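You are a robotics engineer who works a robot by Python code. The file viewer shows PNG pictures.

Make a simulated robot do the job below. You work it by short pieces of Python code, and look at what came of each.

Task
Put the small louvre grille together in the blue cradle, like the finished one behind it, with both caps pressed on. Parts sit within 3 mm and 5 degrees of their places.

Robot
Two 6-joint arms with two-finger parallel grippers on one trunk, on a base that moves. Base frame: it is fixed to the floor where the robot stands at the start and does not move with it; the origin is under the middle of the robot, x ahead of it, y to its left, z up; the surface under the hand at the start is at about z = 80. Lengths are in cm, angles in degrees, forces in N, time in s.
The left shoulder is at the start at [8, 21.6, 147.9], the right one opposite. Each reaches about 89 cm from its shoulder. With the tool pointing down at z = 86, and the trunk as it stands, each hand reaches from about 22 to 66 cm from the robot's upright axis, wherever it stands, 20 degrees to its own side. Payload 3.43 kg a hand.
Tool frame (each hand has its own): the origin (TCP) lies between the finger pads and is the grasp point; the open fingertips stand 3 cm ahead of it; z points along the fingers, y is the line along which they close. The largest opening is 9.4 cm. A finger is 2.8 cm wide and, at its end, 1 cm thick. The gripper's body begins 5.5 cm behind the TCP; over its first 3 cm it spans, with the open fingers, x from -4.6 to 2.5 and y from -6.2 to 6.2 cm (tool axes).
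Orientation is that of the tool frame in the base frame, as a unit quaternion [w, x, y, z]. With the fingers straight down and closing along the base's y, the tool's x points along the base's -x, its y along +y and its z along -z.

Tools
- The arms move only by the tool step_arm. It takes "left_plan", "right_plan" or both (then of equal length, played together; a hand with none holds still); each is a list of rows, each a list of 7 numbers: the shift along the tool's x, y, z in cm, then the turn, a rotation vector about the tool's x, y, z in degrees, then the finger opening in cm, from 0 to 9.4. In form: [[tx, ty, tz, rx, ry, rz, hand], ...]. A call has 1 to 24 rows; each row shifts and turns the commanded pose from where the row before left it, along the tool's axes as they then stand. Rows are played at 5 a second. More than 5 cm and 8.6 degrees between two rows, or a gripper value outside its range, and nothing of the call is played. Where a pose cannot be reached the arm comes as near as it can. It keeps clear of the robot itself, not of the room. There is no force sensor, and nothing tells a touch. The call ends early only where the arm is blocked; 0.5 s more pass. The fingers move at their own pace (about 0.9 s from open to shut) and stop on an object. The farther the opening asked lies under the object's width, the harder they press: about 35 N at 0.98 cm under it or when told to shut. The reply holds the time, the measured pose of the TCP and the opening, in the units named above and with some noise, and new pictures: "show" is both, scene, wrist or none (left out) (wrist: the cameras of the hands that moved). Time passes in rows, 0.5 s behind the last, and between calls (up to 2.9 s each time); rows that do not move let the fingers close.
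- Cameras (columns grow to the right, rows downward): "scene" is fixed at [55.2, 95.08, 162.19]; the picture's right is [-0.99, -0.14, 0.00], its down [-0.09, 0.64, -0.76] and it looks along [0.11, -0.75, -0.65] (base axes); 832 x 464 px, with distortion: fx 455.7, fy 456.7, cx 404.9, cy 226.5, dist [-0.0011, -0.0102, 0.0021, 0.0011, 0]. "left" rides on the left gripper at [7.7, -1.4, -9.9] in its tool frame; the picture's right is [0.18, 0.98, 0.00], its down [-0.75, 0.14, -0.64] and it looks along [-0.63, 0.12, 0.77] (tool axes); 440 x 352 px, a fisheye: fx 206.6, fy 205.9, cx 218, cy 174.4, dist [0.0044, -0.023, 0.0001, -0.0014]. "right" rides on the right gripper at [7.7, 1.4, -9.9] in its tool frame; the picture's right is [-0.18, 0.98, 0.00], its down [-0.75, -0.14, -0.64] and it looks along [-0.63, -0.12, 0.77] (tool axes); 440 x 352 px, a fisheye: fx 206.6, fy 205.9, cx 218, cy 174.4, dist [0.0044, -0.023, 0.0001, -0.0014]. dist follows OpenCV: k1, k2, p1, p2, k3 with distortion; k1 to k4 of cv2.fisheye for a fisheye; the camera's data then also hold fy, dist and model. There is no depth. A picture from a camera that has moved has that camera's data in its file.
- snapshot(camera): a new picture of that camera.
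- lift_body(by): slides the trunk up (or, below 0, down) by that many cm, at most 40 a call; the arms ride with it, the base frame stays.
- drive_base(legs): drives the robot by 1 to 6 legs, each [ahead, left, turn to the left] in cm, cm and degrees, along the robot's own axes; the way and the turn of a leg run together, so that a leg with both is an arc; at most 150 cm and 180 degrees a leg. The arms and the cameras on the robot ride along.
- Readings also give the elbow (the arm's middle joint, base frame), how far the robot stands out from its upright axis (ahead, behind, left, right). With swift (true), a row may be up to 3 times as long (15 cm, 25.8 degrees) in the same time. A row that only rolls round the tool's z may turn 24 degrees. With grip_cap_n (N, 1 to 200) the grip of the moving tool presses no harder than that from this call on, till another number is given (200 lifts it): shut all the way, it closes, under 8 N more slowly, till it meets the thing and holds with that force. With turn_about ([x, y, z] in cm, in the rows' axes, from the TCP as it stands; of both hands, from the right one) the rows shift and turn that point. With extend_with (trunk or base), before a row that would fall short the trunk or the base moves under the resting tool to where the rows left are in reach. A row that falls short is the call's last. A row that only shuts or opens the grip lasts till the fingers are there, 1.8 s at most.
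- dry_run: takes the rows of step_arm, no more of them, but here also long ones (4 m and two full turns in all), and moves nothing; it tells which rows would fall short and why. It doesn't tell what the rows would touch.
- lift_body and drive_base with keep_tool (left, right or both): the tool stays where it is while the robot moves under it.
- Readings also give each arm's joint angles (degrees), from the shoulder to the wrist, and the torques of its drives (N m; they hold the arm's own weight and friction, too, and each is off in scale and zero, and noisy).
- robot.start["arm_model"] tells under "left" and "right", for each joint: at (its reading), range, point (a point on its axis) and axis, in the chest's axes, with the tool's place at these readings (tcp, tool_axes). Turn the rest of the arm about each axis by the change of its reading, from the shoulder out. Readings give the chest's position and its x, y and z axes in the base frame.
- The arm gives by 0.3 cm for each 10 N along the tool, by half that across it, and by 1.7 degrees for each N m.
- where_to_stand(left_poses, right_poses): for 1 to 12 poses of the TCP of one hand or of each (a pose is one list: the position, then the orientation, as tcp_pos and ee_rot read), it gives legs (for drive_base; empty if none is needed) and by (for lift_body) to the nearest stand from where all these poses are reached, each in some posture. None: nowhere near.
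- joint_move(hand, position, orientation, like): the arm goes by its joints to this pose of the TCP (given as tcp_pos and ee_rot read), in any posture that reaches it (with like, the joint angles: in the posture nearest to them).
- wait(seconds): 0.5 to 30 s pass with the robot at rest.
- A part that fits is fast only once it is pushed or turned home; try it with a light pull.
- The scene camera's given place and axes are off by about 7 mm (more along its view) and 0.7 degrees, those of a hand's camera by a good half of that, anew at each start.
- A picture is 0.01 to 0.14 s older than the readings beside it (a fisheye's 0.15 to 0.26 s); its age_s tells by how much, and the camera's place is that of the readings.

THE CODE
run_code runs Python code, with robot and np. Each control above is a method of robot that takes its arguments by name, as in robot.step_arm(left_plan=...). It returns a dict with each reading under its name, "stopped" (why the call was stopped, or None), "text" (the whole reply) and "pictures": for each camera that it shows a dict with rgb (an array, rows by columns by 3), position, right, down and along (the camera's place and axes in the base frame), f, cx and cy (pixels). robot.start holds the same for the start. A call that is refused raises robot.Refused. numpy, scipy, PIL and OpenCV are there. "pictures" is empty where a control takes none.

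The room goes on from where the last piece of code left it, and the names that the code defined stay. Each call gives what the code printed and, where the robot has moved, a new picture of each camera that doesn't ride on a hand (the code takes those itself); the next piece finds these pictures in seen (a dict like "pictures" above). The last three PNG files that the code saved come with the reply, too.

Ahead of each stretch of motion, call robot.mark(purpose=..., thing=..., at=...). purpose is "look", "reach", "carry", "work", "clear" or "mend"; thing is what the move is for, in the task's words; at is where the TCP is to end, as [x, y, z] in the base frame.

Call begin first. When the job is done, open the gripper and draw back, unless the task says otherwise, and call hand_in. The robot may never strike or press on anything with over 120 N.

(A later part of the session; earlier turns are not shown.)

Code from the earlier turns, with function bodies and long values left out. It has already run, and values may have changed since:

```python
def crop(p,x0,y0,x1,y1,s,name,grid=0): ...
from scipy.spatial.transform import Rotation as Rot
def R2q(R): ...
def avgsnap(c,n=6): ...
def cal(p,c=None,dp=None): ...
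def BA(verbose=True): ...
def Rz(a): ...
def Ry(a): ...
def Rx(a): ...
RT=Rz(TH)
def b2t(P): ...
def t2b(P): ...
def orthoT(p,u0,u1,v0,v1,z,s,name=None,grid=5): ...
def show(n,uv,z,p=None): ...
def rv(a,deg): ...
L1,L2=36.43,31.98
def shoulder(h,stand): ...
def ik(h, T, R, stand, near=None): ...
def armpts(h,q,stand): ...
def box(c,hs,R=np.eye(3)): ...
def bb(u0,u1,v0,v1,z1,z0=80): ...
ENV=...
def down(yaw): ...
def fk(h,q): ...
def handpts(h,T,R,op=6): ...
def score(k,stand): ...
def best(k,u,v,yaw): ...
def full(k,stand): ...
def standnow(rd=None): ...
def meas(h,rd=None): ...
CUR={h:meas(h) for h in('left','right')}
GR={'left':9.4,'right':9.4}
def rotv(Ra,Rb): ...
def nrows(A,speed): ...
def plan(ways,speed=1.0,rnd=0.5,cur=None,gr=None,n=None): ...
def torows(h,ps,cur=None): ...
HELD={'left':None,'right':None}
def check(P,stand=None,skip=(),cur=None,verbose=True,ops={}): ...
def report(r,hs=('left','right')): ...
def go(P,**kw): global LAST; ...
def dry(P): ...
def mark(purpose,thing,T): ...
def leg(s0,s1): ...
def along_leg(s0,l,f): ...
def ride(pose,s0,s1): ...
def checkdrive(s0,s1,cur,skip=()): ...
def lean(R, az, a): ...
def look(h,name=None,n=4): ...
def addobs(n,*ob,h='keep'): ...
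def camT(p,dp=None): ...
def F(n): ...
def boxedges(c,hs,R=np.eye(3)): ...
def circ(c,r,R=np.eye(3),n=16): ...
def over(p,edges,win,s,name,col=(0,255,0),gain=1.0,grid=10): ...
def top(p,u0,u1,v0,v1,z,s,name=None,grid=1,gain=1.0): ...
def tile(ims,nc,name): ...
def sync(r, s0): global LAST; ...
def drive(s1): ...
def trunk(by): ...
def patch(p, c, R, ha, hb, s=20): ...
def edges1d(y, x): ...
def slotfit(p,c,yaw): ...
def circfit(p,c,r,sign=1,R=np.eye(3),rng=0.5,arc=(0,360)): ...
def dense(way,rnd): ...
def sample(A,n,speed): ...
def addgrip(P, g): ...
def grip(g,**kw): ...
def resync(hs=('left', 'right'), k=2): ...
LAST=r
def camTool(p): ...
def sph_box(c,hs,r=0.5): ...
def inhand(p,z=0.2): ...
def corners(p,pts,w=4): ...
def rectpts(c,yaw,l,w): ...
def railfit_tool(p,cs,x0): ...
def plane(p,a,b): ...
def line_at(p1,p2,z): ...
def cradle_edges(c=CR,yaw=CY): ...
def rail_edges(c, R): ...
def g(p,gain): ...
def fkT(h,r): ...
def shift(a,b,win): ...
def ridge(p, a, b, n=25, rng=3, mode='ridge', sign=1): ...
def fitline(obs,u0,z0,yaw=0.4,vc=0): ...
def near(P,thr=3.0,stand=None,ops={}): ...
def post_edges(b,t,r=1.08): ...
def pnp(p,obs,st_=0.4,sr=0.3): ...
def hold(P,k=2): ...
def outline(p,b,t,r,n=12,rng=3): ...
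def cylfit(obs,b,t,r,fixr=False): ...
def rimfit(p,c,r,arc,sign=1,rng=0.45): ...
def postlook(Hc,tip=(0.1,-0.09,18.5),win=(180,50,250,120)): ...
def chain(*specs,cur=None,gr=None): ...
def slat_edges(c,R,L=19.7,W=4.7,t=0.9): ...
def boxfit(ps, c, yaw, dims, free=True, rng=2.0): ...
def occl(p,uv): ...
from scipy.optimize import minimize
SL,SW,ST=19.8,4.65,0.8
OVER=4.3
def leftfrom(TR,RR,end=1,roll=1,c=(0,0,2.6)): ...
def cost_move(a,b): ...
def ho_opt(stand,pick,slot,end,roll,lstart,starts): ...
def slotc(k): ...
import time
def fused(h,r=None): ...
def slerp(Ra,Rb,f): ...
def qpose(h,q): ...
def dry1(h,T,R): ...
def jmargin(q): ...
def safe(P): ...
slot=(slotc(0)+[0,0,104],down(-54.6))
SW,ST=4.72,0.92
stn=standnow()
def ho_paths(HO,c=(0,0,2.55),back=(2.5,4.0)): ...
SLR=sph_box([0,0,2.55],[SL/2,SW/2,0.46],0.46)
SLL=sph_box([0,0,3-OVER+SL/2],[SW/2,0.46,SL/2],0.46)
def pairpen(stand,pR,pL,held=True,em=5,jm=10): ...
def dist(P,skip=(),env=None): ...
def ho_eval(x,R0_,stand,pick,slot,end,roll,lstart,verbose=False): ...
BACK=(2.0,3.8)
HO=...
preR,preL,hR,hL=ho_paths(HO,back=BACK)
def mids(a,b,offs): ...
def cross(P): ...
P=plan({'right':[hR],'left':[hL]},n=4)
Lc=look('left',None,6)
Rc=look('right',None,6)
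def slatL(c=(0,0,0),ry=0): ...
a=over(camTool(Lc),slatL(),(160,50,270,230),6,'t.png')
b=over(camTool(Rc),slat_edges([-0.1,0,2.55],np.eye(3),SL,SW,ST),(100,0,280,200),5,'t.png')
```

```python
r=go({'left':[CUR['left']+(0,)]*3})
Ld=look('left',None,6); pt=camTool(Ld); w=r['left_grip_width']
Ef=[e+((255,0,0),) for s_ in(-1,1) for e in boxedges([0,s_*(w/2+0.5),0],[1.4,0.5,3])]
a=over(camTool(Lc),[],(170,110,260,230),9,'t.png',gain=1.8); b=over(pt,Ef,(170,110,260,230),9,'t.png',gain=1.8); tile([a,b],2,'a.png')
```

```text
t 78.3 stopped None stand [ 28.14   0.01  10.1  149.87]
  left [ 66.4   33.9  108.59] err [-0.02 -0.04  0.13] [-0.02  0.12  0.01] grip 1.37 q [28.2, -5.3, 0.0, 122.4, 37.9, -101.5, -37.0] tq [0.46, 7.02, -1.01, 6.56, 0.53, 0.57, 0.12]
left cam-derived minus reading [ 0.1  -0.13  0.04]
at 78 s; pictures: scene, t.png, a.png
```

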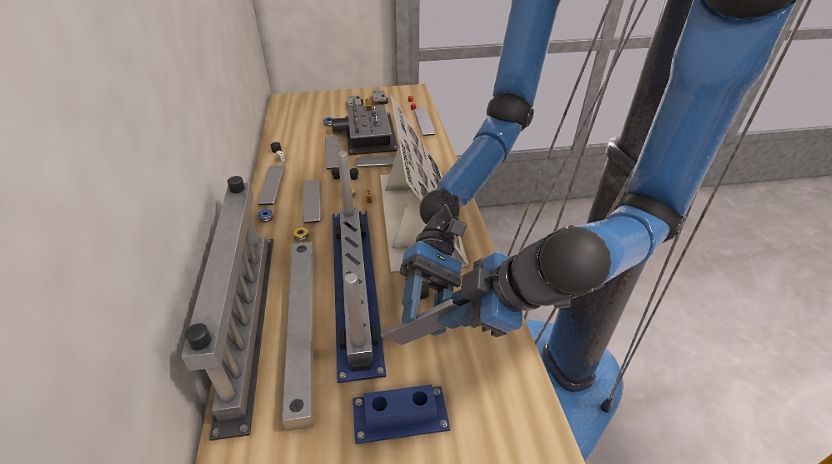

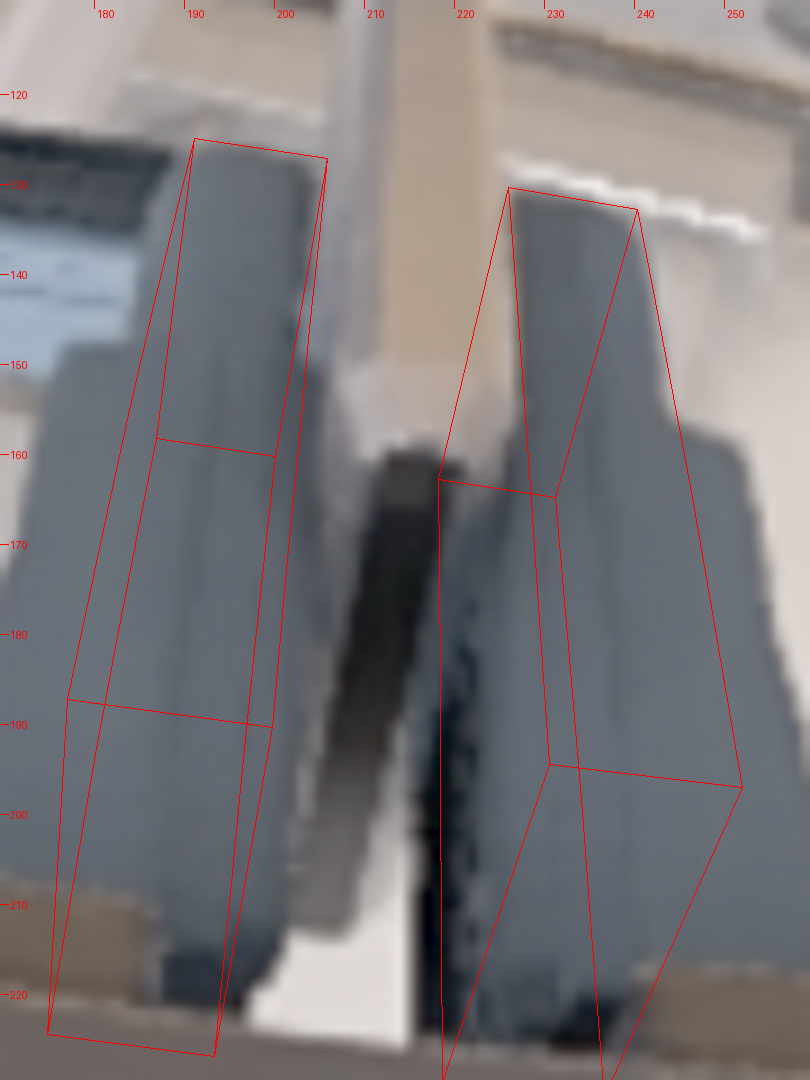

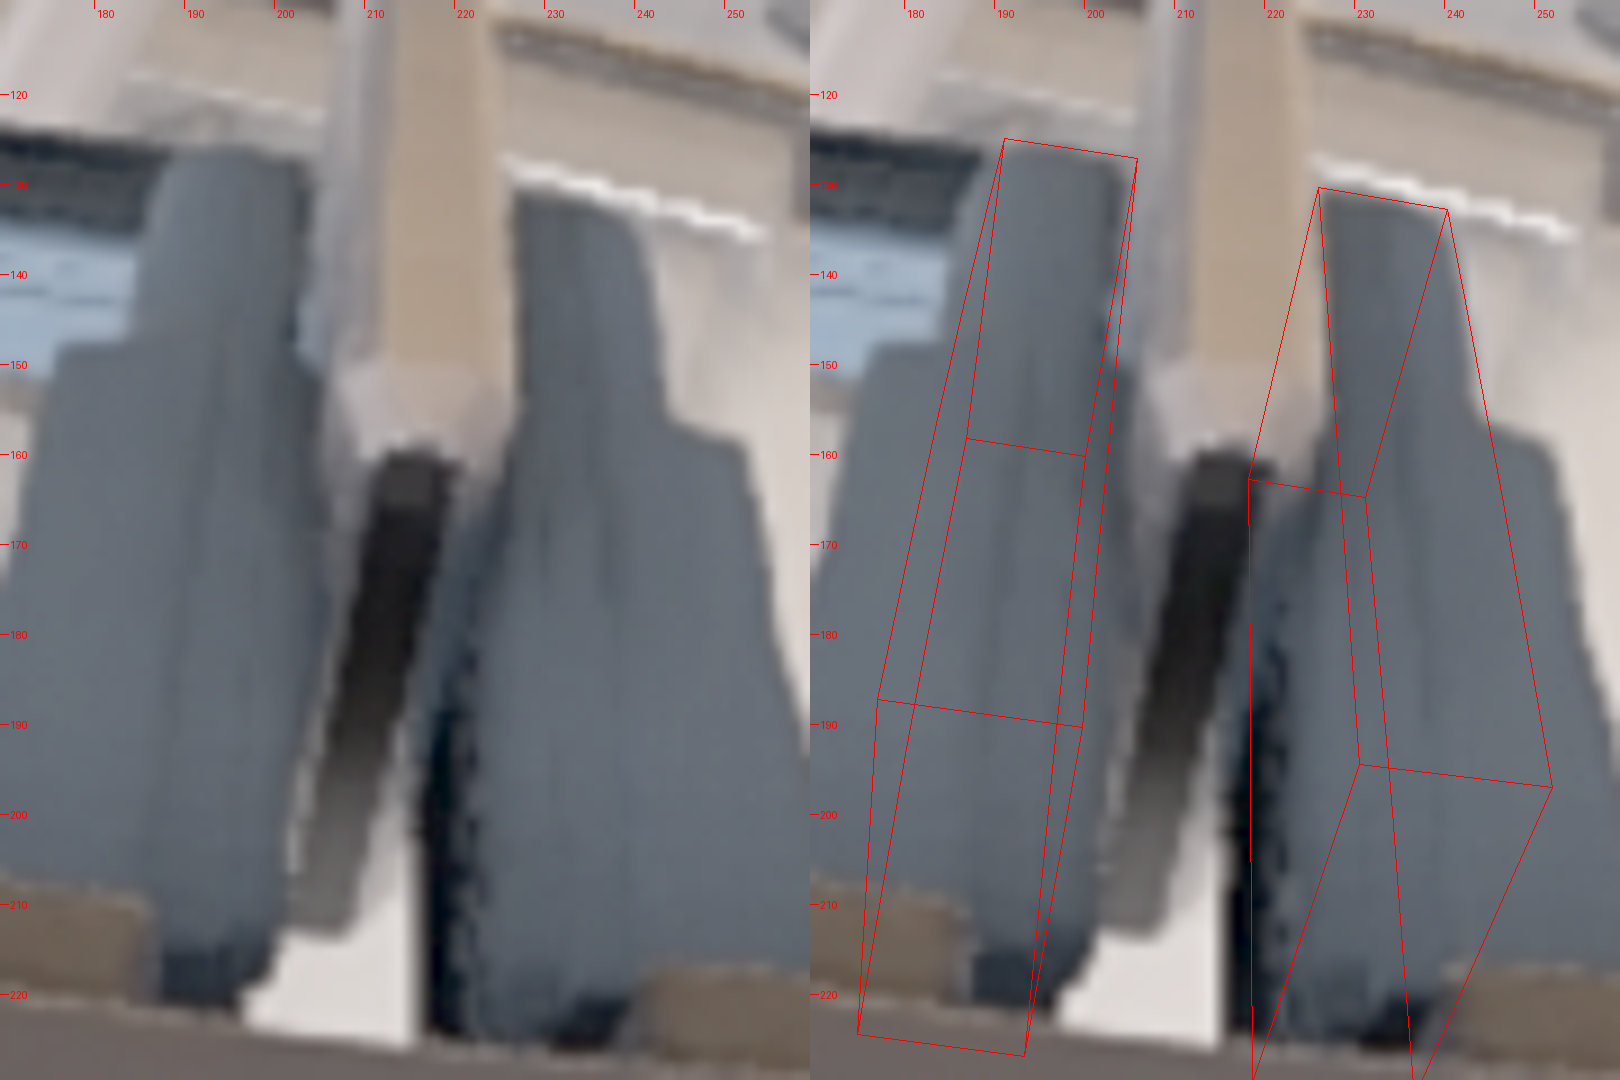

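```python
xB=boxfit([F('S'),F('L1')],[93.2,-33.8],92,np.array([SL,SW,ST]),free=False)
xC=boxfit([F('S')],[105.5,-43.5],86,np.array([SL,SW,ST]),free=False)
xD=boxfit([F('L2'),F('L3'),F('L4'),F('S')],[86.6,-60.1],90,np.array([SL,SW,ST]),free=False)
xE=boxfit([F('R0')],[69.1,-51.3],-3.5,np.array([SL,SW,ST]),free=False)
xF=boxfit([F('R0'),F('R2'),F('S'),F('L2')],[52.7,-76.6],90,np.array([SL,SW,ST]),free=False)
ENV['cap2']=bb(104,107.1,-66,-63,82.2); ENV['white']=bb(103,105,-61,-57,83)
KEY={'B':('right',[93.2,-33.8,83],down(-88)),'Bup':('right',[93.2,-35,92],down(-88)),'C':('right',[105.5,-43.5,83],down(-94)),'D':('right',[86.6,-60.2,83],down(-90)),
 'E':('right',[69.1,-51.3,83],down(-3.5)),'F':('right',[52.7,-76.7,83],down(-90)),'cap2':('right',[105.55,-64.5,83.2],down(-90))}
for k in range(1,6):
    KEY['s%d'%k]=('left',slotc(k)+[0,0,98.3],down(-54.6)); KEY['u%d'%k]=('left',slotc(k)+[0,0,103.5],down(-54.6))
def score(k,stand):
    h,T,R=KEY[k]; q=ik(h,T,R,stand)
    if q is None: return -9,None
    d=dist(armpts(h,q,stand),skip=('wall',)); return min(d[0],jmargin(q)/2.0),d[1]
def best(k,u,v,yaw):
    ok=[cz for cz in (150.3,148,146,144,142,140,137,134,131,128,125,120) if score(k,(u,v,yaw,cz))[0]>=2.8]
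    return (max(ok),min(ok)) if ok else None
ks=['B','C','D','E','F','cap2','s1','u1','s2','s3','s5','u5']
print('       '+' '.join('%8s'%k for k in ks))
for yaw in (10,20,30,38):
    for v in (-25,-30,-35,-40,-45,-50):
        print('%3d%4d'%(yaw,v),' '.join('%8s'%('%d-%d'%b if (b:=best(k,29.5,v,yaw)) else '.') for k in ks))
```

```text
slat [ 93.09 -33.99  91.78  19.8    4.72   0.92] med res 0.15 62
slat [105.32 -43.64  85.01  19.8    4.72   0.92] med res 0.43 43
slat [ 86.57 -60.13  89.98  19.8    4.72   0.92] med res 0.25 91
slat [ 69.46 -51.5   -3.79  19.8    4.72   0.92] med res 0.09 35
slat [ 52.7  -76.69  90.13  19.8    4.72   0.92] med res 0.35 134
              B        C        D        E        F     cap2       s1       u1       s2       s3       s5       u5
 10 -25        .        .  150-131        .  150-134        .  150-144  150-150  150-144  150-144  150-144  150-148
 10 -30        .        .  150-134  150-134  150-134        .  150-144  150-148  150-144  150-144  150-144  150-150
 10 -35        .        .  150-134  150-134  150-146  120-120  150-142  150-148  150-144  150-144  150-144  150-150
 10 -40        .        .  150-134  150-134        .  120-120  150-140  150-146  150-142  150-144  150-144  150-150
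 10 -45        .        .  150-134  150-134        .  120-120  150-140  150-142  150-142  150-144  150-144  150-150
 10 -50        .        .  150-134  150-134        .  120-120  148-137  150-140  150-140  150-142  150-144  150-150
 20 -25        .        .  150-142        .  150-134        .  150-142  150-146  150-142  150-142  150-142  150-146
 20 -30  148-148        .  150-134        .  150-134  125-120  150-140  150-146  150-142  150-142  150-142  150-146
 20 -35  146-146  131-131  150-134  150-146  150-134  128-120  150-140  150-144  150-140  150-142  150-142  150-148
 20 -40  144-144  128-128  150-137  150-134        .  131-125  150-137  150-142  150-140  150-140  150-142  150-148
 20 -45        .  125-120  150-137  150-134        .  131-125  148-134  150-140  150-140  150-140  150-142  150-148
 20 -50  120-120  120-120  150-134  150-134        .  131-125  142-131  146-134  148-137  150-140  150-142  150-146
 30 -25        .  137-137  150-150        .        .        .  150-137  150-144  150-140  150-140  150-137  150-142
 30 -30  150-150  137-137  150-142        .        .  131-125  150-137  150-142  150-140  150-140  150-140  150-144
 30 -35  150-150  137-137  150-134        .        .  134-125  148-134  150-140  150-137  150-140  150-140  150-144
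 30 -40  148-148  134-134  150-137        .        .  134-125  144-131  150-137  150-137  150-137  150-140  150-144
 30 -45  146-146  134-120  150-137  150-150        .  137-125  137-128  144-134  146-134  150-137  150-140  150-144
 30 -50  142-142  128-120  150-137  150-134        .  137-125  128-125  134-125  140-131  146-134  150-137  150-142
 38 -25        .  140-140        .        .        .  128-128  148-134  150-140  150-137  150-137  148-134  150-140
 38 -30        .  140-140  150-150        .        .  131-131  146-134  150-137  148-134  150-137  148-134  150-140
 38 -35  150-150  140-140  150-137        .        .  134-125  142-131  146-134  146-134  148-134  150-137  150-140
 38 -40  150-150  140-137  150-137        .        .  137-125  134-125  142-131  142-131  146-134  150-137  150-140
 38 -45  148-148  137-131  150-137        .        .  140-128  120-120  128-120  137-128  144-131  148-134  150-140
 38 -50  146-144  134-125  150-137        .        .  140-128        .        .  128-120  137-128  148-134  150-140
at 78 s; pictures: none, as the robot has not moved
```

```python
def bestc(k,u,v,yaw):
    o=[]
    for cz in np.arange(150.5,118,-1):
        h,T,R=KEY[k]; q=ik(h,T,R,(u,v,yaw,cz))
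        if q is None or q[3]<29 or jmargin(q)<4: continue
        o.append((dist(armpts(h,q,(u,v,yaw,cz)),skip=('wall',))[0],cz))
    return '%4.1f@%3d'%max(o) if o else '   .    '
for yaw in(18,22,26):
    for v in(-33,-36,-39,-42):
        print(yaw,v,[bestc(k,29.5,v,yaw) for k in('B','C','D','E','F','cap2','s1')])
```

```text
18 -33 [' 2.6@145', ' 2.0@129', ' 8.4@150', ' 3.0@135', '13.0@150', ' 8.7@127', ' 9.2@150']
18 -36 [' 2.9@144', ' 2.7@128', ' 9.3@150', ' 3.3@150', '13.0@150', '10.4@128', ' 9.4@150']
18 -39 [' 2.2@142', ' 3.8@127', ' 9.3@150', ' 3.3@150', '   .    ', '10.7@129', ' 9.8@150']
18 -42 [' 3.0@141', ' 4.5@125', ' 9.3@150', ' 3.3@150', '   .    ', '11.3@130', '10.5@150']
22 -33 [' 3.6@147', ' 3.3@132', ' 7.7@150', ' 2.9@150', '13.0@150', ' 8.6@129', ' 9.9@150']
22 -36 [' 3.7@146', ' 3.5@131', ' 9.0@150', ' 3.2@144', '13.0@150', '10.9@131', '10.2@150']
22 -39 [' 2.8@144', ' 4.3@130', ' 9.3@150', ' 3.3@150', '   .    ', '12.3@132', '10.8@150']
22 -42 [' 3.5@143', ' 5.5@129', ' 9.3@150', ' 3.3@150', '   .    ', '11.7@132', '11.2@149']
26 -33 [' 4.8@149', ' 5.1@135', ' 7.0@150', ' 2.8@150', '13.0@150', ' 8.8@131', '10.8@150']
26 -36 [' 4.8@148', ' 4.8@134', ' 8.3@150', ' 3.1@150', '13.0@150', '11.1@133', '11.3@150']
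26 -39 [' 3.5@146', ' 5.1@133', ' 9.3@150', ' 3.3@150', '13.0@150', '12.7@134', '11.5@149']
26 -42 [' 4.1@145', ' 6.0@132', ' 9.3@150', ' 3.3@150', '   .    ', '12.3@134', '10.5@146']
at 78 s; pictures: none, as the robot has not moved
```

```python
stR=(29.5,-37,26,standnow()[3])
HELD['right']=None; HELD['left']=SLL
RS=down(-54.6)
TRc,RRc=CUR['right']; TLc,RLc=CUR['left']
parkR=ride((np.array([86,-60,113.]),lean(down(-90),-10,25)),stR,standnow()); print(parkR[0])
TS=slotc(0)+[0,0,104.0]
ways={'right':[(TRc-4.5*RRc[:,2],RRc),([61,12,109],slerp(RRc,parkR[1],0.15)),([63,-8,116],slerp(RRc,parkR[1],0.55)),parkR],
      'left':[(TLc,RLc),(TLc+[0.01,0,0],RLc)]}
P1=plan({'right':[(TRc-4*RRc[:,2],RRc)]},n=3,gr={'right':6.6,'left':0})
cur={'right':P1['right'][-1][:2],'left':CUR['left']}
P=chain(({'right':[(TRc-3*RRc[:,2],RRc)]},dict(n=2)),
        ({'right':[([62,14,108],slerp(RRc,parkR[1],0.1)),([62,-6,116],slerp(RRc,parkR[1],0.5)),parkR],
          'left':[([68,30,106.5],slerp(RLc,RS,0.45)),([73,19,105],lean(slerp(RLc,RS,0.95),0,4)),([78,14.5,104.7],RS),(TS,RS)]},dict(rnd=0.4)),gr={'right':6.6,'left':0})
check(P); near(P,4); cross(P)
try: safe(P); print('ok')
except RuntimeError as e: print(e)
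```

```text
[ 76.18 -37.59 113.  ]
left joint (3.3, 'j6', 14) arm (16.21, 'postL', 19) hand (2.78, 'postL', 19) held (0.8, 'rail', 19) dq 7 q [ -19.   25.    0.   81.   -0. -107.  -46.]
right joint (-6.6, 'j4', 11) arm (5.58, 'sheet', 1) hand (2.97, 'sheet', 15) held (99,) dq 11 q [  36.    2.    0.  128.    0. -105.   80.]
rows 20 between arms 5.0
right near {('hand', 'sheet'): (2.97, 15)}
left near {('held', 'rail'): (0.8, 19), ('hand', 'postL'): (2.78, 19), ('held', 'postL'): (2.29, 19)}
held part to other hand [1.5, 2.6, 3.2, 5.2, 8.5, 12.5, 16.4, 20.3, 24.0, 27.0, 29.4, 31.0, 32.4, 34.1, 35.8, 36.9, 38.7, 40.8, 42.1, 42.6]
right hand would fall short: row 10, 11, 12 (row 10: joint 3 at its end (1 is at the shoulder); short by 0.3 cm and 0.0 degrees; another posture of the arm reaches the last pose; with extend_with the robot looks for a place from which the rows are in reach)
at 78 s; pictures: scene
```

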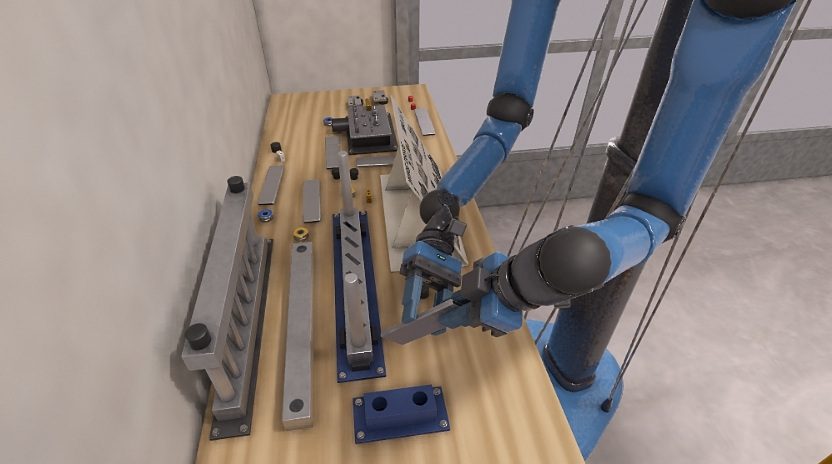

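```python
_HP={}
def handloc(h,op):
    k=(h,round(op,1))
    if k not in _HP: _HP[k]=handpts(h,np.zeros(3),np.eye(3),op)
    return _HP[k]
def body(h,T,R,op,stand,held):
    q=ik(h,T,R,stand); b=handloc(h,op)
    if held is not None: b=np.vstack([b,held])
    b=np.c_[T+b[:,:3]@R.T,b[:,3]]
    return q,(None if q is None else armpts(h,q,stand)),b
def sdist(a,b): return (np.linalg.norm(a[:,None,:3]-b[None,:,:3],axis=2)-a[:,None,3]-b[None,:,3]).min()
def optpath(h,A,B,op,stand=None,held=None,other=None,nw=2,em=4.0,jm=6,init=None,maxfev=450,skip=()):
    stand=stand or standnow(); fr=np.arange(1,nw+1)/(nw+1); ns=4*(nw+1)
    def way(x):
        x=x.reshape(nw,6); return [(A[0]+(B[0]-A[0])*f+d[:3],Rot.from_rotvec(np.radians(d[3:]*1.8)).as_matrix()@slerp(A[1],B[1],f)) for f,d in zip(fr,x)]
    def marg(p):
        q,a,b=body(h,*p,op,stand,held); return jmargin(q),min(dist(a,skip)[0],dist(b,skip)[0])
    (ja,ea),(jb,eb)=marg(A),marg(B)
    def cost(x):
        W=[A]+way(x)+[B]; cs=[cost_move(a,b) for a,b in zip(W[:-1],W[1:])]
        c=sum(cs)+0.05*sum(np.linalg.norm(a[0]-b[0])/4.7+np.linalg.norm(rotv(a[1],b[1]))/8.2 for a,b in zip(W[:-1],W[1:]))+0.3*np.std(cs); q0=None
        for i in range(1,ns):
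            k,f=divmod(i,4); f/=4; T=W[k][0]+(W[k+1][0]-W[k][0])*f; R=slerp(W[k][1],W[k+1][1],f)
            q,a,b=body(h,T,R,op,stand,held)
            if q is None: c+=30+np.linalg.norm(T-20.5*R[:,2]-shoulder(h,stand))-60; continue
            lim=lambda m,ma,mb,sl: min(m,ma+sl*i,mb+sl*(ns-i))
            c+=0.5*max(0,lim(jm,ja,jb,1.5)-jmargin(q))+0.3*max(0,14-abs(q[5]))+2*max(0,lim(em,ea,eb,1.0)-min(dist(a,skip)[0],dist(b,skip)[0]))
            if q0 is not None: c+=0.1*max(0,np.abs(q-q0).max()-22)
            q0=q
            if other is not None: c+=1.0*max(0,other[1]-sdist(np.vstack([a,b]),other[0](i/ns)))
        return c
    x0=np.zeros(6*nw) if init is None else np.array([np.r_[o,0,0,0] for o in init]).ravel()
    s=minimize(cost,x0,method='Powell',options=dict(maxfev=maxfev,xtol=0.3,ftol=0.005,direc=4*np.eye(6*nw)))
    print(h,'path cost %.1f (straight %.1f)'%(s.fun,cost_move(A,B)),[w[0].round(0).tolist() for w in way(s.x)]); return way(s.x)+[B]
t0=time.time()
A=(TRc-3*RRc[:,2],RRc)
wR=optpath('right',A,parkR,6.6,init=[[-3,2,5],[-1,0,7]])
P=chain(({'right':[A]},dict(n=2)),
        ({'right':wR,'left':[([68,30,106.5],slerp(RLc,RS,0.45)),([73,19,105],lean(slerp(RLc,RS,0.95),0,4)),([78,14.5,104.7],RS),(TS,RS)]},dict(rnd=0.4)),gr={'right':6.6,'left':0})
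check(P); near(P,4); cross(P); print(time.time()-t0)
try: safe(P); print('ok')
except RuntimeError as e: print(e)
```

```text
right path cost 15.3 (straight 13.7) [[76.0, 8.0, 110.0], [76.0, -15.0, 114.0]]
left joint (3.3, 'j6', 13) arm (16.21, 'postL', 18) hand (2.78, 'postL', 18) held (0.8, 'rail', 18) dq 7 q [ -19.   25.    0.   81.   -0. -107.  -46.]
right joint (8.4, 'j6', 15) arm (4.88, 'sheet', 4) hand (3.81, 'sheet', 9) held (99,) dq 10 q [  36.    2.    0.  128.    0. -105.   80.]
rows 19 between arms 5.0
right near {('hand', 'sheet'): (3.81, 9)}
left near {('held', 'rail'): (0.8, 18), ('hand', 'postL'): (2.78, 18), ('held', 'postL'): (2.29, 18)}
held part to other hand [1.5, 2.6, 3.0, 4.5, 7.3, 10.6, 14.5, 18.5, 22.2, 24.9, 27.3, 29.5, 31.7, 33.5, 35.0, 37.6, 40.2, 42.0, 42.6]
9.12243390083313
ok
at 78 s; pictures: scene
```

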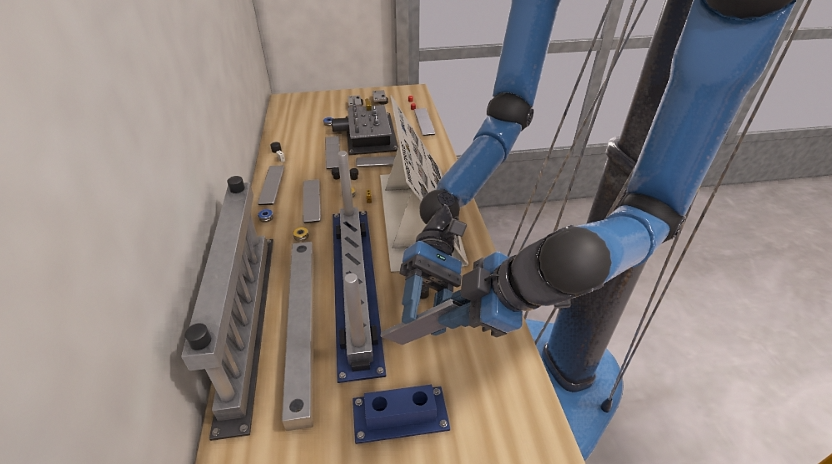

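```python
mark('carry','slat',TS); r=go({'right':[CUR['right']+(6.6,)]})
Le=look('left',None,4); sh=shift(Ld,Le,(200,100,230,215)); print('slat shift in left picture',sh,r['left_grip_width'])
if np.abs(sh).max()<1.5:
    r=go(hold(P,2))
    Lf=look('left',None,8); Sf=avgsnap('scene',8); p=camT(Lf); pS=camT(Sf); Tm,Rm=b2t(Lf['T']),RT.T@Lf['R']
    Es=[(Tm+Rm@a,Tm+Rm@b,(255,0,0)) for a,b in slatL()]; Er=rail_edges(np.r_[slotc(2.5)[:2],84.63],Rz(0.4))
    a=over(p,Es+Er,(185,50,245,120),13,'t.png'); b=crop(Lf,185,50,245,120,13,'t.png',5); tile([a,b],2,'a.png')
    over(pS,Es+Er,(325,240,385,350),9,'b.png')
```

```text
t 79.1 stopped None stand [ 28.14   0.01  10.1  149.87]
  right [ 70.31  28.28 102.49] err [ 0.19 -0.17  0.07] [0.35 0.05 0.01] grip 6.61 q [-39.6, 5.3, 0.0, 79.6, 66.6, -25.0, 73.0] tq [-0.45, 9.7, 0.07, 7.94, 0.59, 0.49, -0.06]
left cam-derived minus reading [ 0.12 -0.19 -0.09]
slat shift in left picture [-0.04  0.17] 1.37
t 84.2 stopped None stand [ 28.15   0.    10.1  149.87]
  right [ 76.38 -37.72 112.83] err [ 0.2  -0.13 -0.17] [ 0.5  -0.    0.42] grip 6.61 q [36.3, 2.8, 0.0, 127.3, 0.7, -105.3, 79.8] tq [0.09, 7.63, 0.25, 6.61, 0.22, 0.46, -0.09]
  left [ 81.98  14.58 104.04] err [-0.01 -0.22  0.04] [ 0.09 -0.07 -0.04] grip 1.37 q [-19.2, 25.5, 0.0, 81.7, -0.1, -107.1, -45.6] tq [0.47, 16.46, -0.93, 6.73, 0.09, 0.1, 0.1]
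left cam-derived minus reading [0.07 0.02 0.04]
at 84 s; pictures: scene, t.png, a.png, b.png
```

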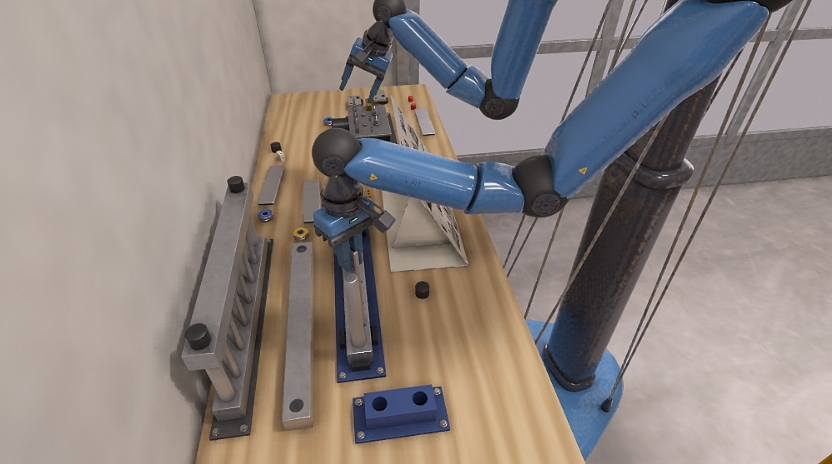

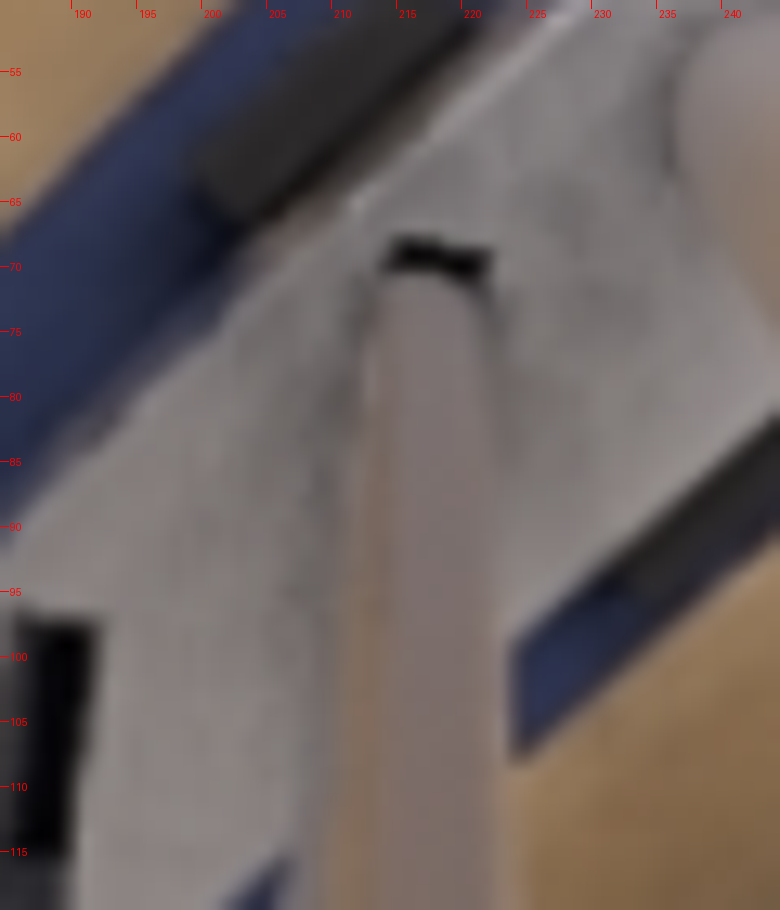

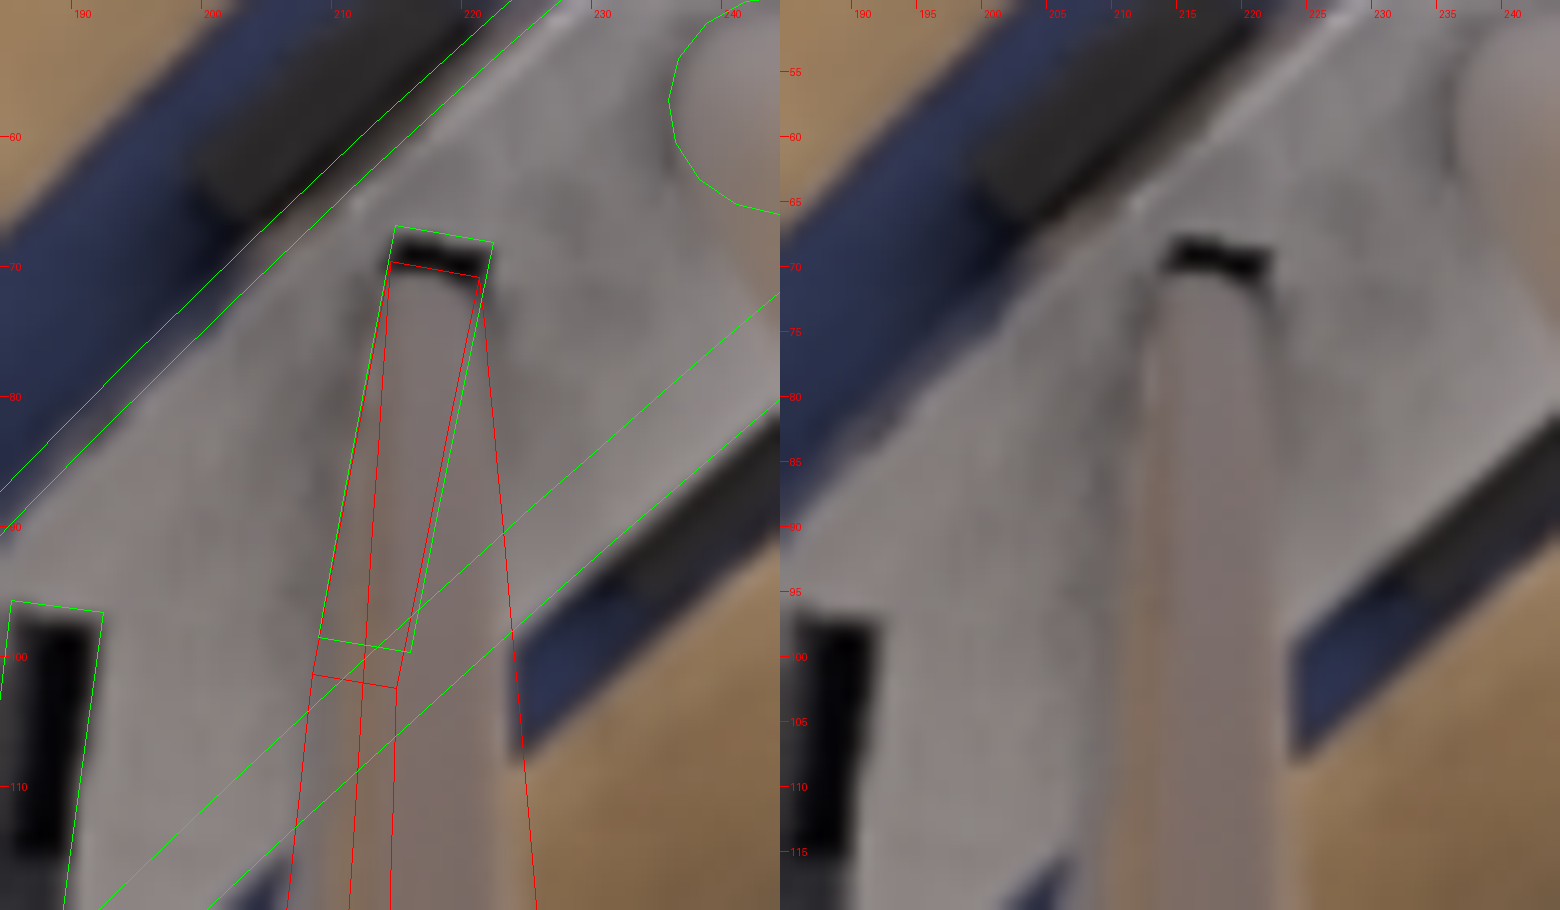

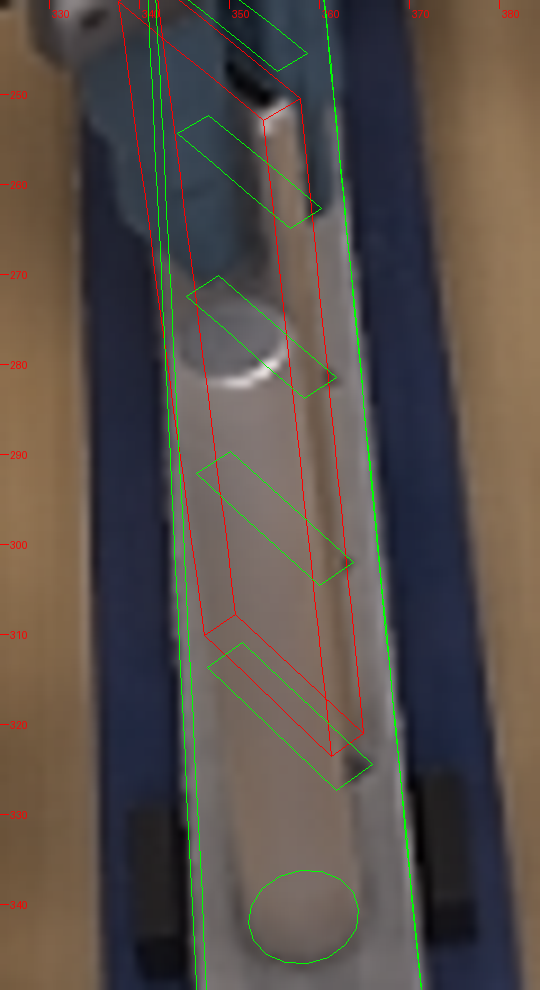

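```python
def force(r,r0,h='left'):
    # extra upward force on the hand, from the elbow and shoulder torques (rough)
    q=r[h+'_joint angles']; le=0.01*L2*np.cos(np.radians(q[1]+q[3]-96.63)); ls=le+0.01*L1*np.sin(np.radians(q[1]+5.85))
    q0=r0[h+'_joint angles']; le0=0.01*L2*np.cos(np.radians(q0[1]+q0[3]-96.63)); ls0=le0+0.01*L1*np.sin(np.radians(q0[1]+5.85))
    t,t0=r[h+'_joint torques'],r0[h+'_joint torques']
    return round((t0[3]*le/le0-t[3])/le,1),round((t0[1]*ls/ls0-t[1])/ls,1)
r0=LAST; T=CUR['left'][0]+RS@[0.10,0.09,0]
r=go(hold(plan({'left':[(T-[0,0,0.4],RS),(np.r_[T[:2],102.3],RS)]},n=5,rnd=0.02),1)); f=force(r,r0); print('force',f)
if max(f)<4:
    r=go(hold(plan({'left':[(np.r_[T[:2],99.0],RS)]},n=6),1)); print('force',force(r,r0),fkT('left',r)[2]+149.8)
Lg=look('left',None,6); print('slat shift',shift(Lf,Lg,(200,135,230,215))); crop(Lg,150,30,290,230,5,'a.png',10)
```

```text
t 85.4 stopped None stand [ 28.17  -0.01  10.1  149.87]
  left [ 81.94  14.83 102.37] err [-0.07 -0.1   0.07] [ 0.09 -0.07 -0.04] grip 1.37 q [-19.0, 25.1, 0.0, 79.3, -0.1, -104.4, -45.8] tq [0.16, 16.1, -1.36, 7.42, 0.01, 0.13, 0.05]
force (np.float64(-2.0), np.float64(0.7))
t 86.9 stopped None stand [ 27.94  -0.14  10.1  149.9 ]
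  left [82.   14.84 99.43] err [-0.01 -0.09  0.43] [ 0.12 -0.23 -0.04] grip 1.37 q [-19.0, 24.8, 0.0, 74.4, -0.1, -99.1, -45.9] tq [-0.14, 12.54, -1.08, 4.9, 0.12, 0.39, 0.11]
force (np.float64(6.1), np.float64(7.8)) 99.41283460616795
left cam-derived minus reading [-0.06  0.02  0.  ]
slat shift [ 0.01 -0.06]
at 87 s; pictures: scene, a.png
```

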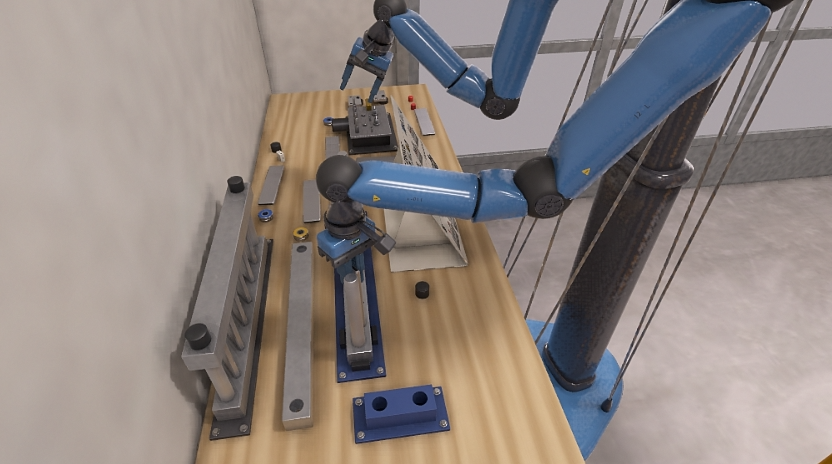

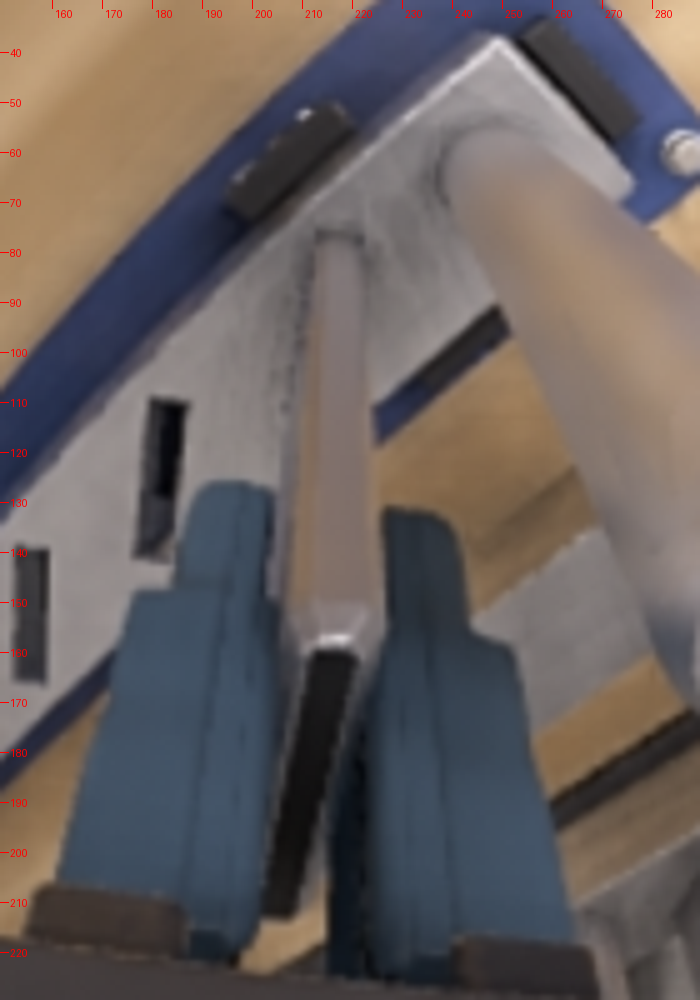

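```python
T=np.r_[CUR['left'][0][:2],99.4]
mark('clear','slat',T+[0,0,8]); r=go(hold({'left':[(T,RS,0),(T,RS,3.2)]},1)); HELD['left']=None
Lh=look('left',None,6); print('slat top shift px',shift(Lg,Lh,(206,140,224,172))); crop(Lh,150,30,290,230,5,'a.png',10)
def addslat(k): ENV['slat%d'%k]=box(slotc(k)+[0,0,90.8],[2.4,0.5,9.9],Rz(-54.6))
addslat(0)
OVER=5.2; SLL=sph_box([0,0,3-OVER+SL/2],[SW/2,0.46,SL/2],0.46); BACK=(2.5,4.2)
stR=(29.5,-37,26,149.8)
pickD=(np.array([86.57,-60.13,88]),down(-90)); slot=(slotc(2)+[0,0,103],RS)
f,HO2=ho_opt(stR,pickD,slot,1,1,slot,[([84,-45,105],Rx(50)@down(-90)),([84,-38,108],Ry(-15)@Rx(60)@down(-90)),([86,-42,98],Rx(75)@down(-90))])
```

```text
t 88.0 stopped None stand [ 28.21  -0.09  10.1  149.8 ]
  left [82.02 14.77 99.49] err [ 0.01 -0.17  0.09] [ 0.09 -0.07 -0.04] grip 3.18 q [-19.0, 24.7, 0.0, 74.8, -0.1, -99.5, -45.9] tq [0.11, 15.79, -0.99, 7.03, 0.03, 0.06, 0.09]
left cam-derived minus reading [ 0.07 -0.06  0.02]
slat top shift px [ 0.82 -2.07]
 cost 14.8 pen 0.0 0.0 0.0 TR [ 86.44 -34.92 102.27] zR [ 0.34  0.68 -0.65] xR [0.03 0.68 0.73] TL [ 87.54 -27.94 106.24] xL [-0.94  0.27 -0.21] 
   [('right', [19.0, -3.0, 0.0, 104.0, 42.0, -73.0, 105.0], (5.02, 'sheet')), ('left', [-26.0, 50.0, 0.0, 33.0, 43.0, -86.0, -25.0], (5.0, 'postR')), 5.97] 
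   [('right', [22.0, -4.0, 0.0, 101.0, 43.0, -73.0, 100.0], (5.1, 'sheet')), ('left', [-23.0, 48.0, 0.0, 41.0, 43.0, -93.0, -22.0], (5.41, 'postR')), 6.4]
at 88 s; pictures: scene, a.png
```

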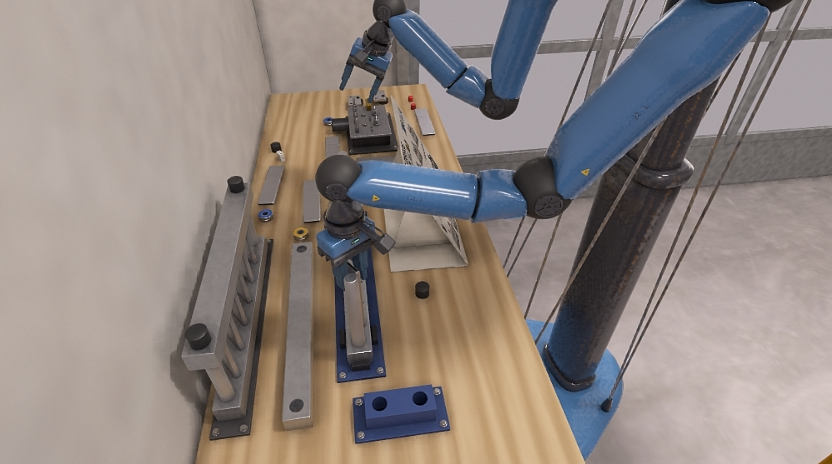

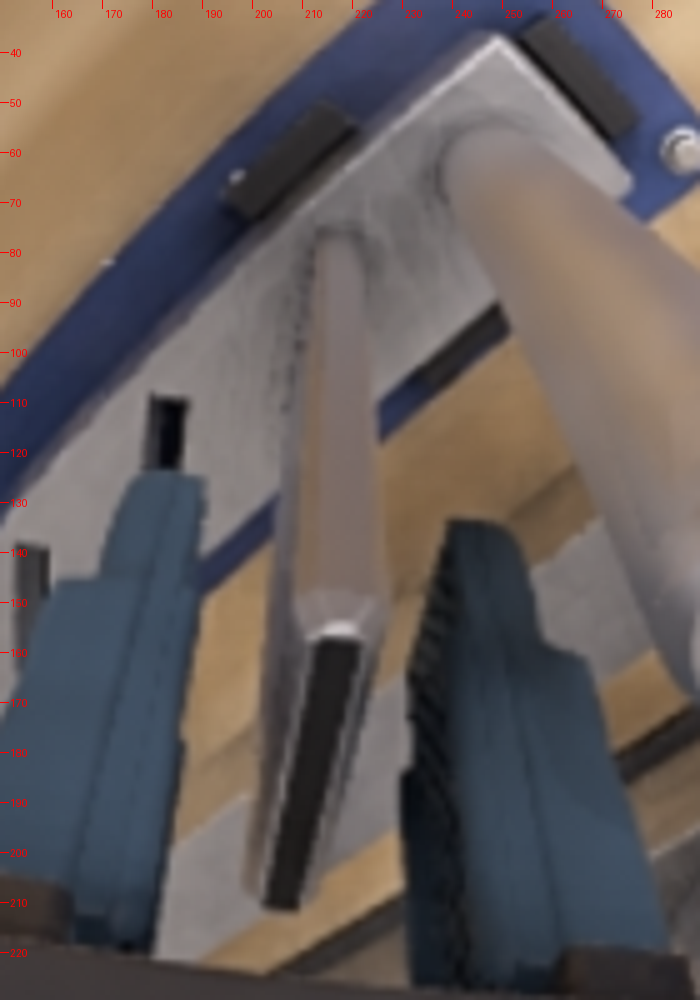

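```python
preR,preL,hR,hL=ho_paths(HO2,back=BACK)
waitL=(preL[0]+[0,0,1.5],preL[1]); parkL=ride(waitL,stR,standnow()); print(parkL[0])
A=(CUR['left'][0]+[0,0,5.3],RS)
wL=optpath('left',A,parkL,3.2,nw=1)
P=plan({'left':[(A[0]-[0,0,1.0],RS),A]+wL},rnd=0.3); check(P); near(P,4); safe(P)
print(np.array([x[0] for x in P['left']])[:5])
checkdrive(standnow(),stR,{'left':parkL,'right':CUR['right']})
```

```text
[ 87.42  -4.56 110.81]
left path cost 6.4 (straight 5.7) [[88.0, 3.0, 111.0]]
left joint (6.0, 'j6', 2) arm (13.53, 'postL', 0) hand (1.01, 'slat0', 0) held (99,) dq 8 q [-23.  48.   0.  45.  43. -95. -20.]
right joint (9.5, 'j6', 0) arm (13.98, 'sheet', 0) hand (5.11, 'sheet', 0) held (99,) dq 1 q [  36.    2.    0.  128.    0. -105.   80.]
rows 9 between arms 22.9
left near {('hand', 'postL'): (1.27, 0), ('hand', 'slat0'): (1.01, 0)}
[[ 82.01  14.93 100.51]
 [ 82.1   14.77 103.69]
 [ 83.62  12.   106.38]
 [ 85.62   8.34 108.47]
 [ 87.6    4.69 110.53]]
leg [-10.2 -35.6  15.9]
left [(14.17, 'sheet', np.float64(0.58)), (5.06, 'postR', np.float64(0.71)), (99,)] ends [ 87.67 -25.07 110.81]
right [(10.93, 'sheet', np.float64(0.71)), (5.11, 'sheet', np.float64(0.0)), (99,)] ends [ 85.91 -59.92 113.  ]
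max u 29.5 legs [np.float64(45.4), np.float64(69.9)]
at 88 s; pictures: scene
```

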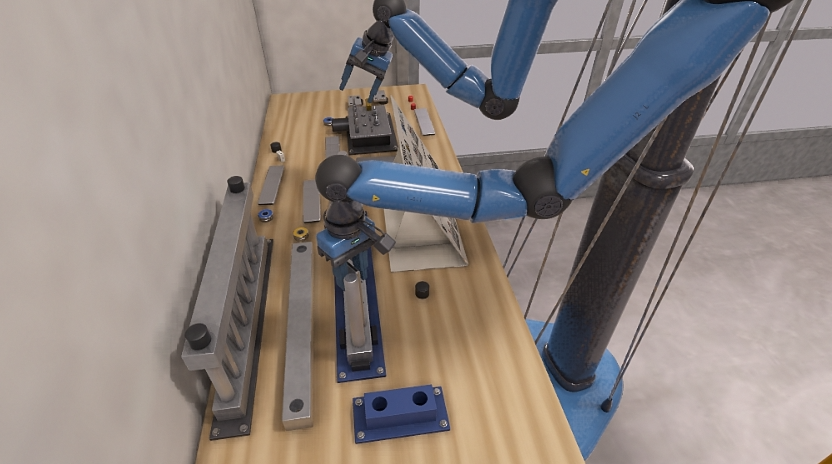

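```python
r=go(P); mark('reach','slat',[86.57,-60.13,83]); r=drive(stR); resync(k=1)
Ra=look('right',None,6); p=camT(Ra)
def SE(x): return slat_edges([x[0],x[1],80+ST/2],Rz(x[2]),SL,SW,ST)
over(p,SE(xB)+SE(xC)+SE(xD)+SE(xE),(0,0,440,260),4,'a.png')
```

```text
t 90.3 stopped None stand [ 28.18  -0.09  10.1  149.81]
  left [ 87.42  -4.76 111.02] err [ 0.   -0.2   0.21] [ 0.2   0.21 -0.16] grip 3.18 q [-23.3, 48.4, 0.0, 43.5, 43.0, -95.3, -20.4] tq [0.56, 21.98, -1.03, 6.18, 0.83, 0.12, 0.04]
t 93.5 stopped None stand [ 29.34 -36.48  26.04 149.76]
  left [ 87.71 -24.73 110.88] err [ 0.17 -0.23  0.12] [-0.03  0.15 -0.19] grip 3.18 q [-23.3, 48.2, 0.0, 43.9, 43.0, -95.4, -20.3] tq [-0.16, 21.62, -1.44, 6.38, 0.88, 0.06, 0.06]
  right [ 86.22 -59.54 112.76] err [ 0.42 -0.19 -0.19] [ 0.2   0.21 -0.19] grip 6.61 q [36.1, 2.8, 0.0, 127.3, 0.3, -105.3, 80.2] tq [-0.39, 7.11, 0.09, 6.63, 0.03, 0.57, -0.05]
right cam-derived minus reading [0.07 0.26 0.23]
at 93 s; pictures: scene, a.png
```

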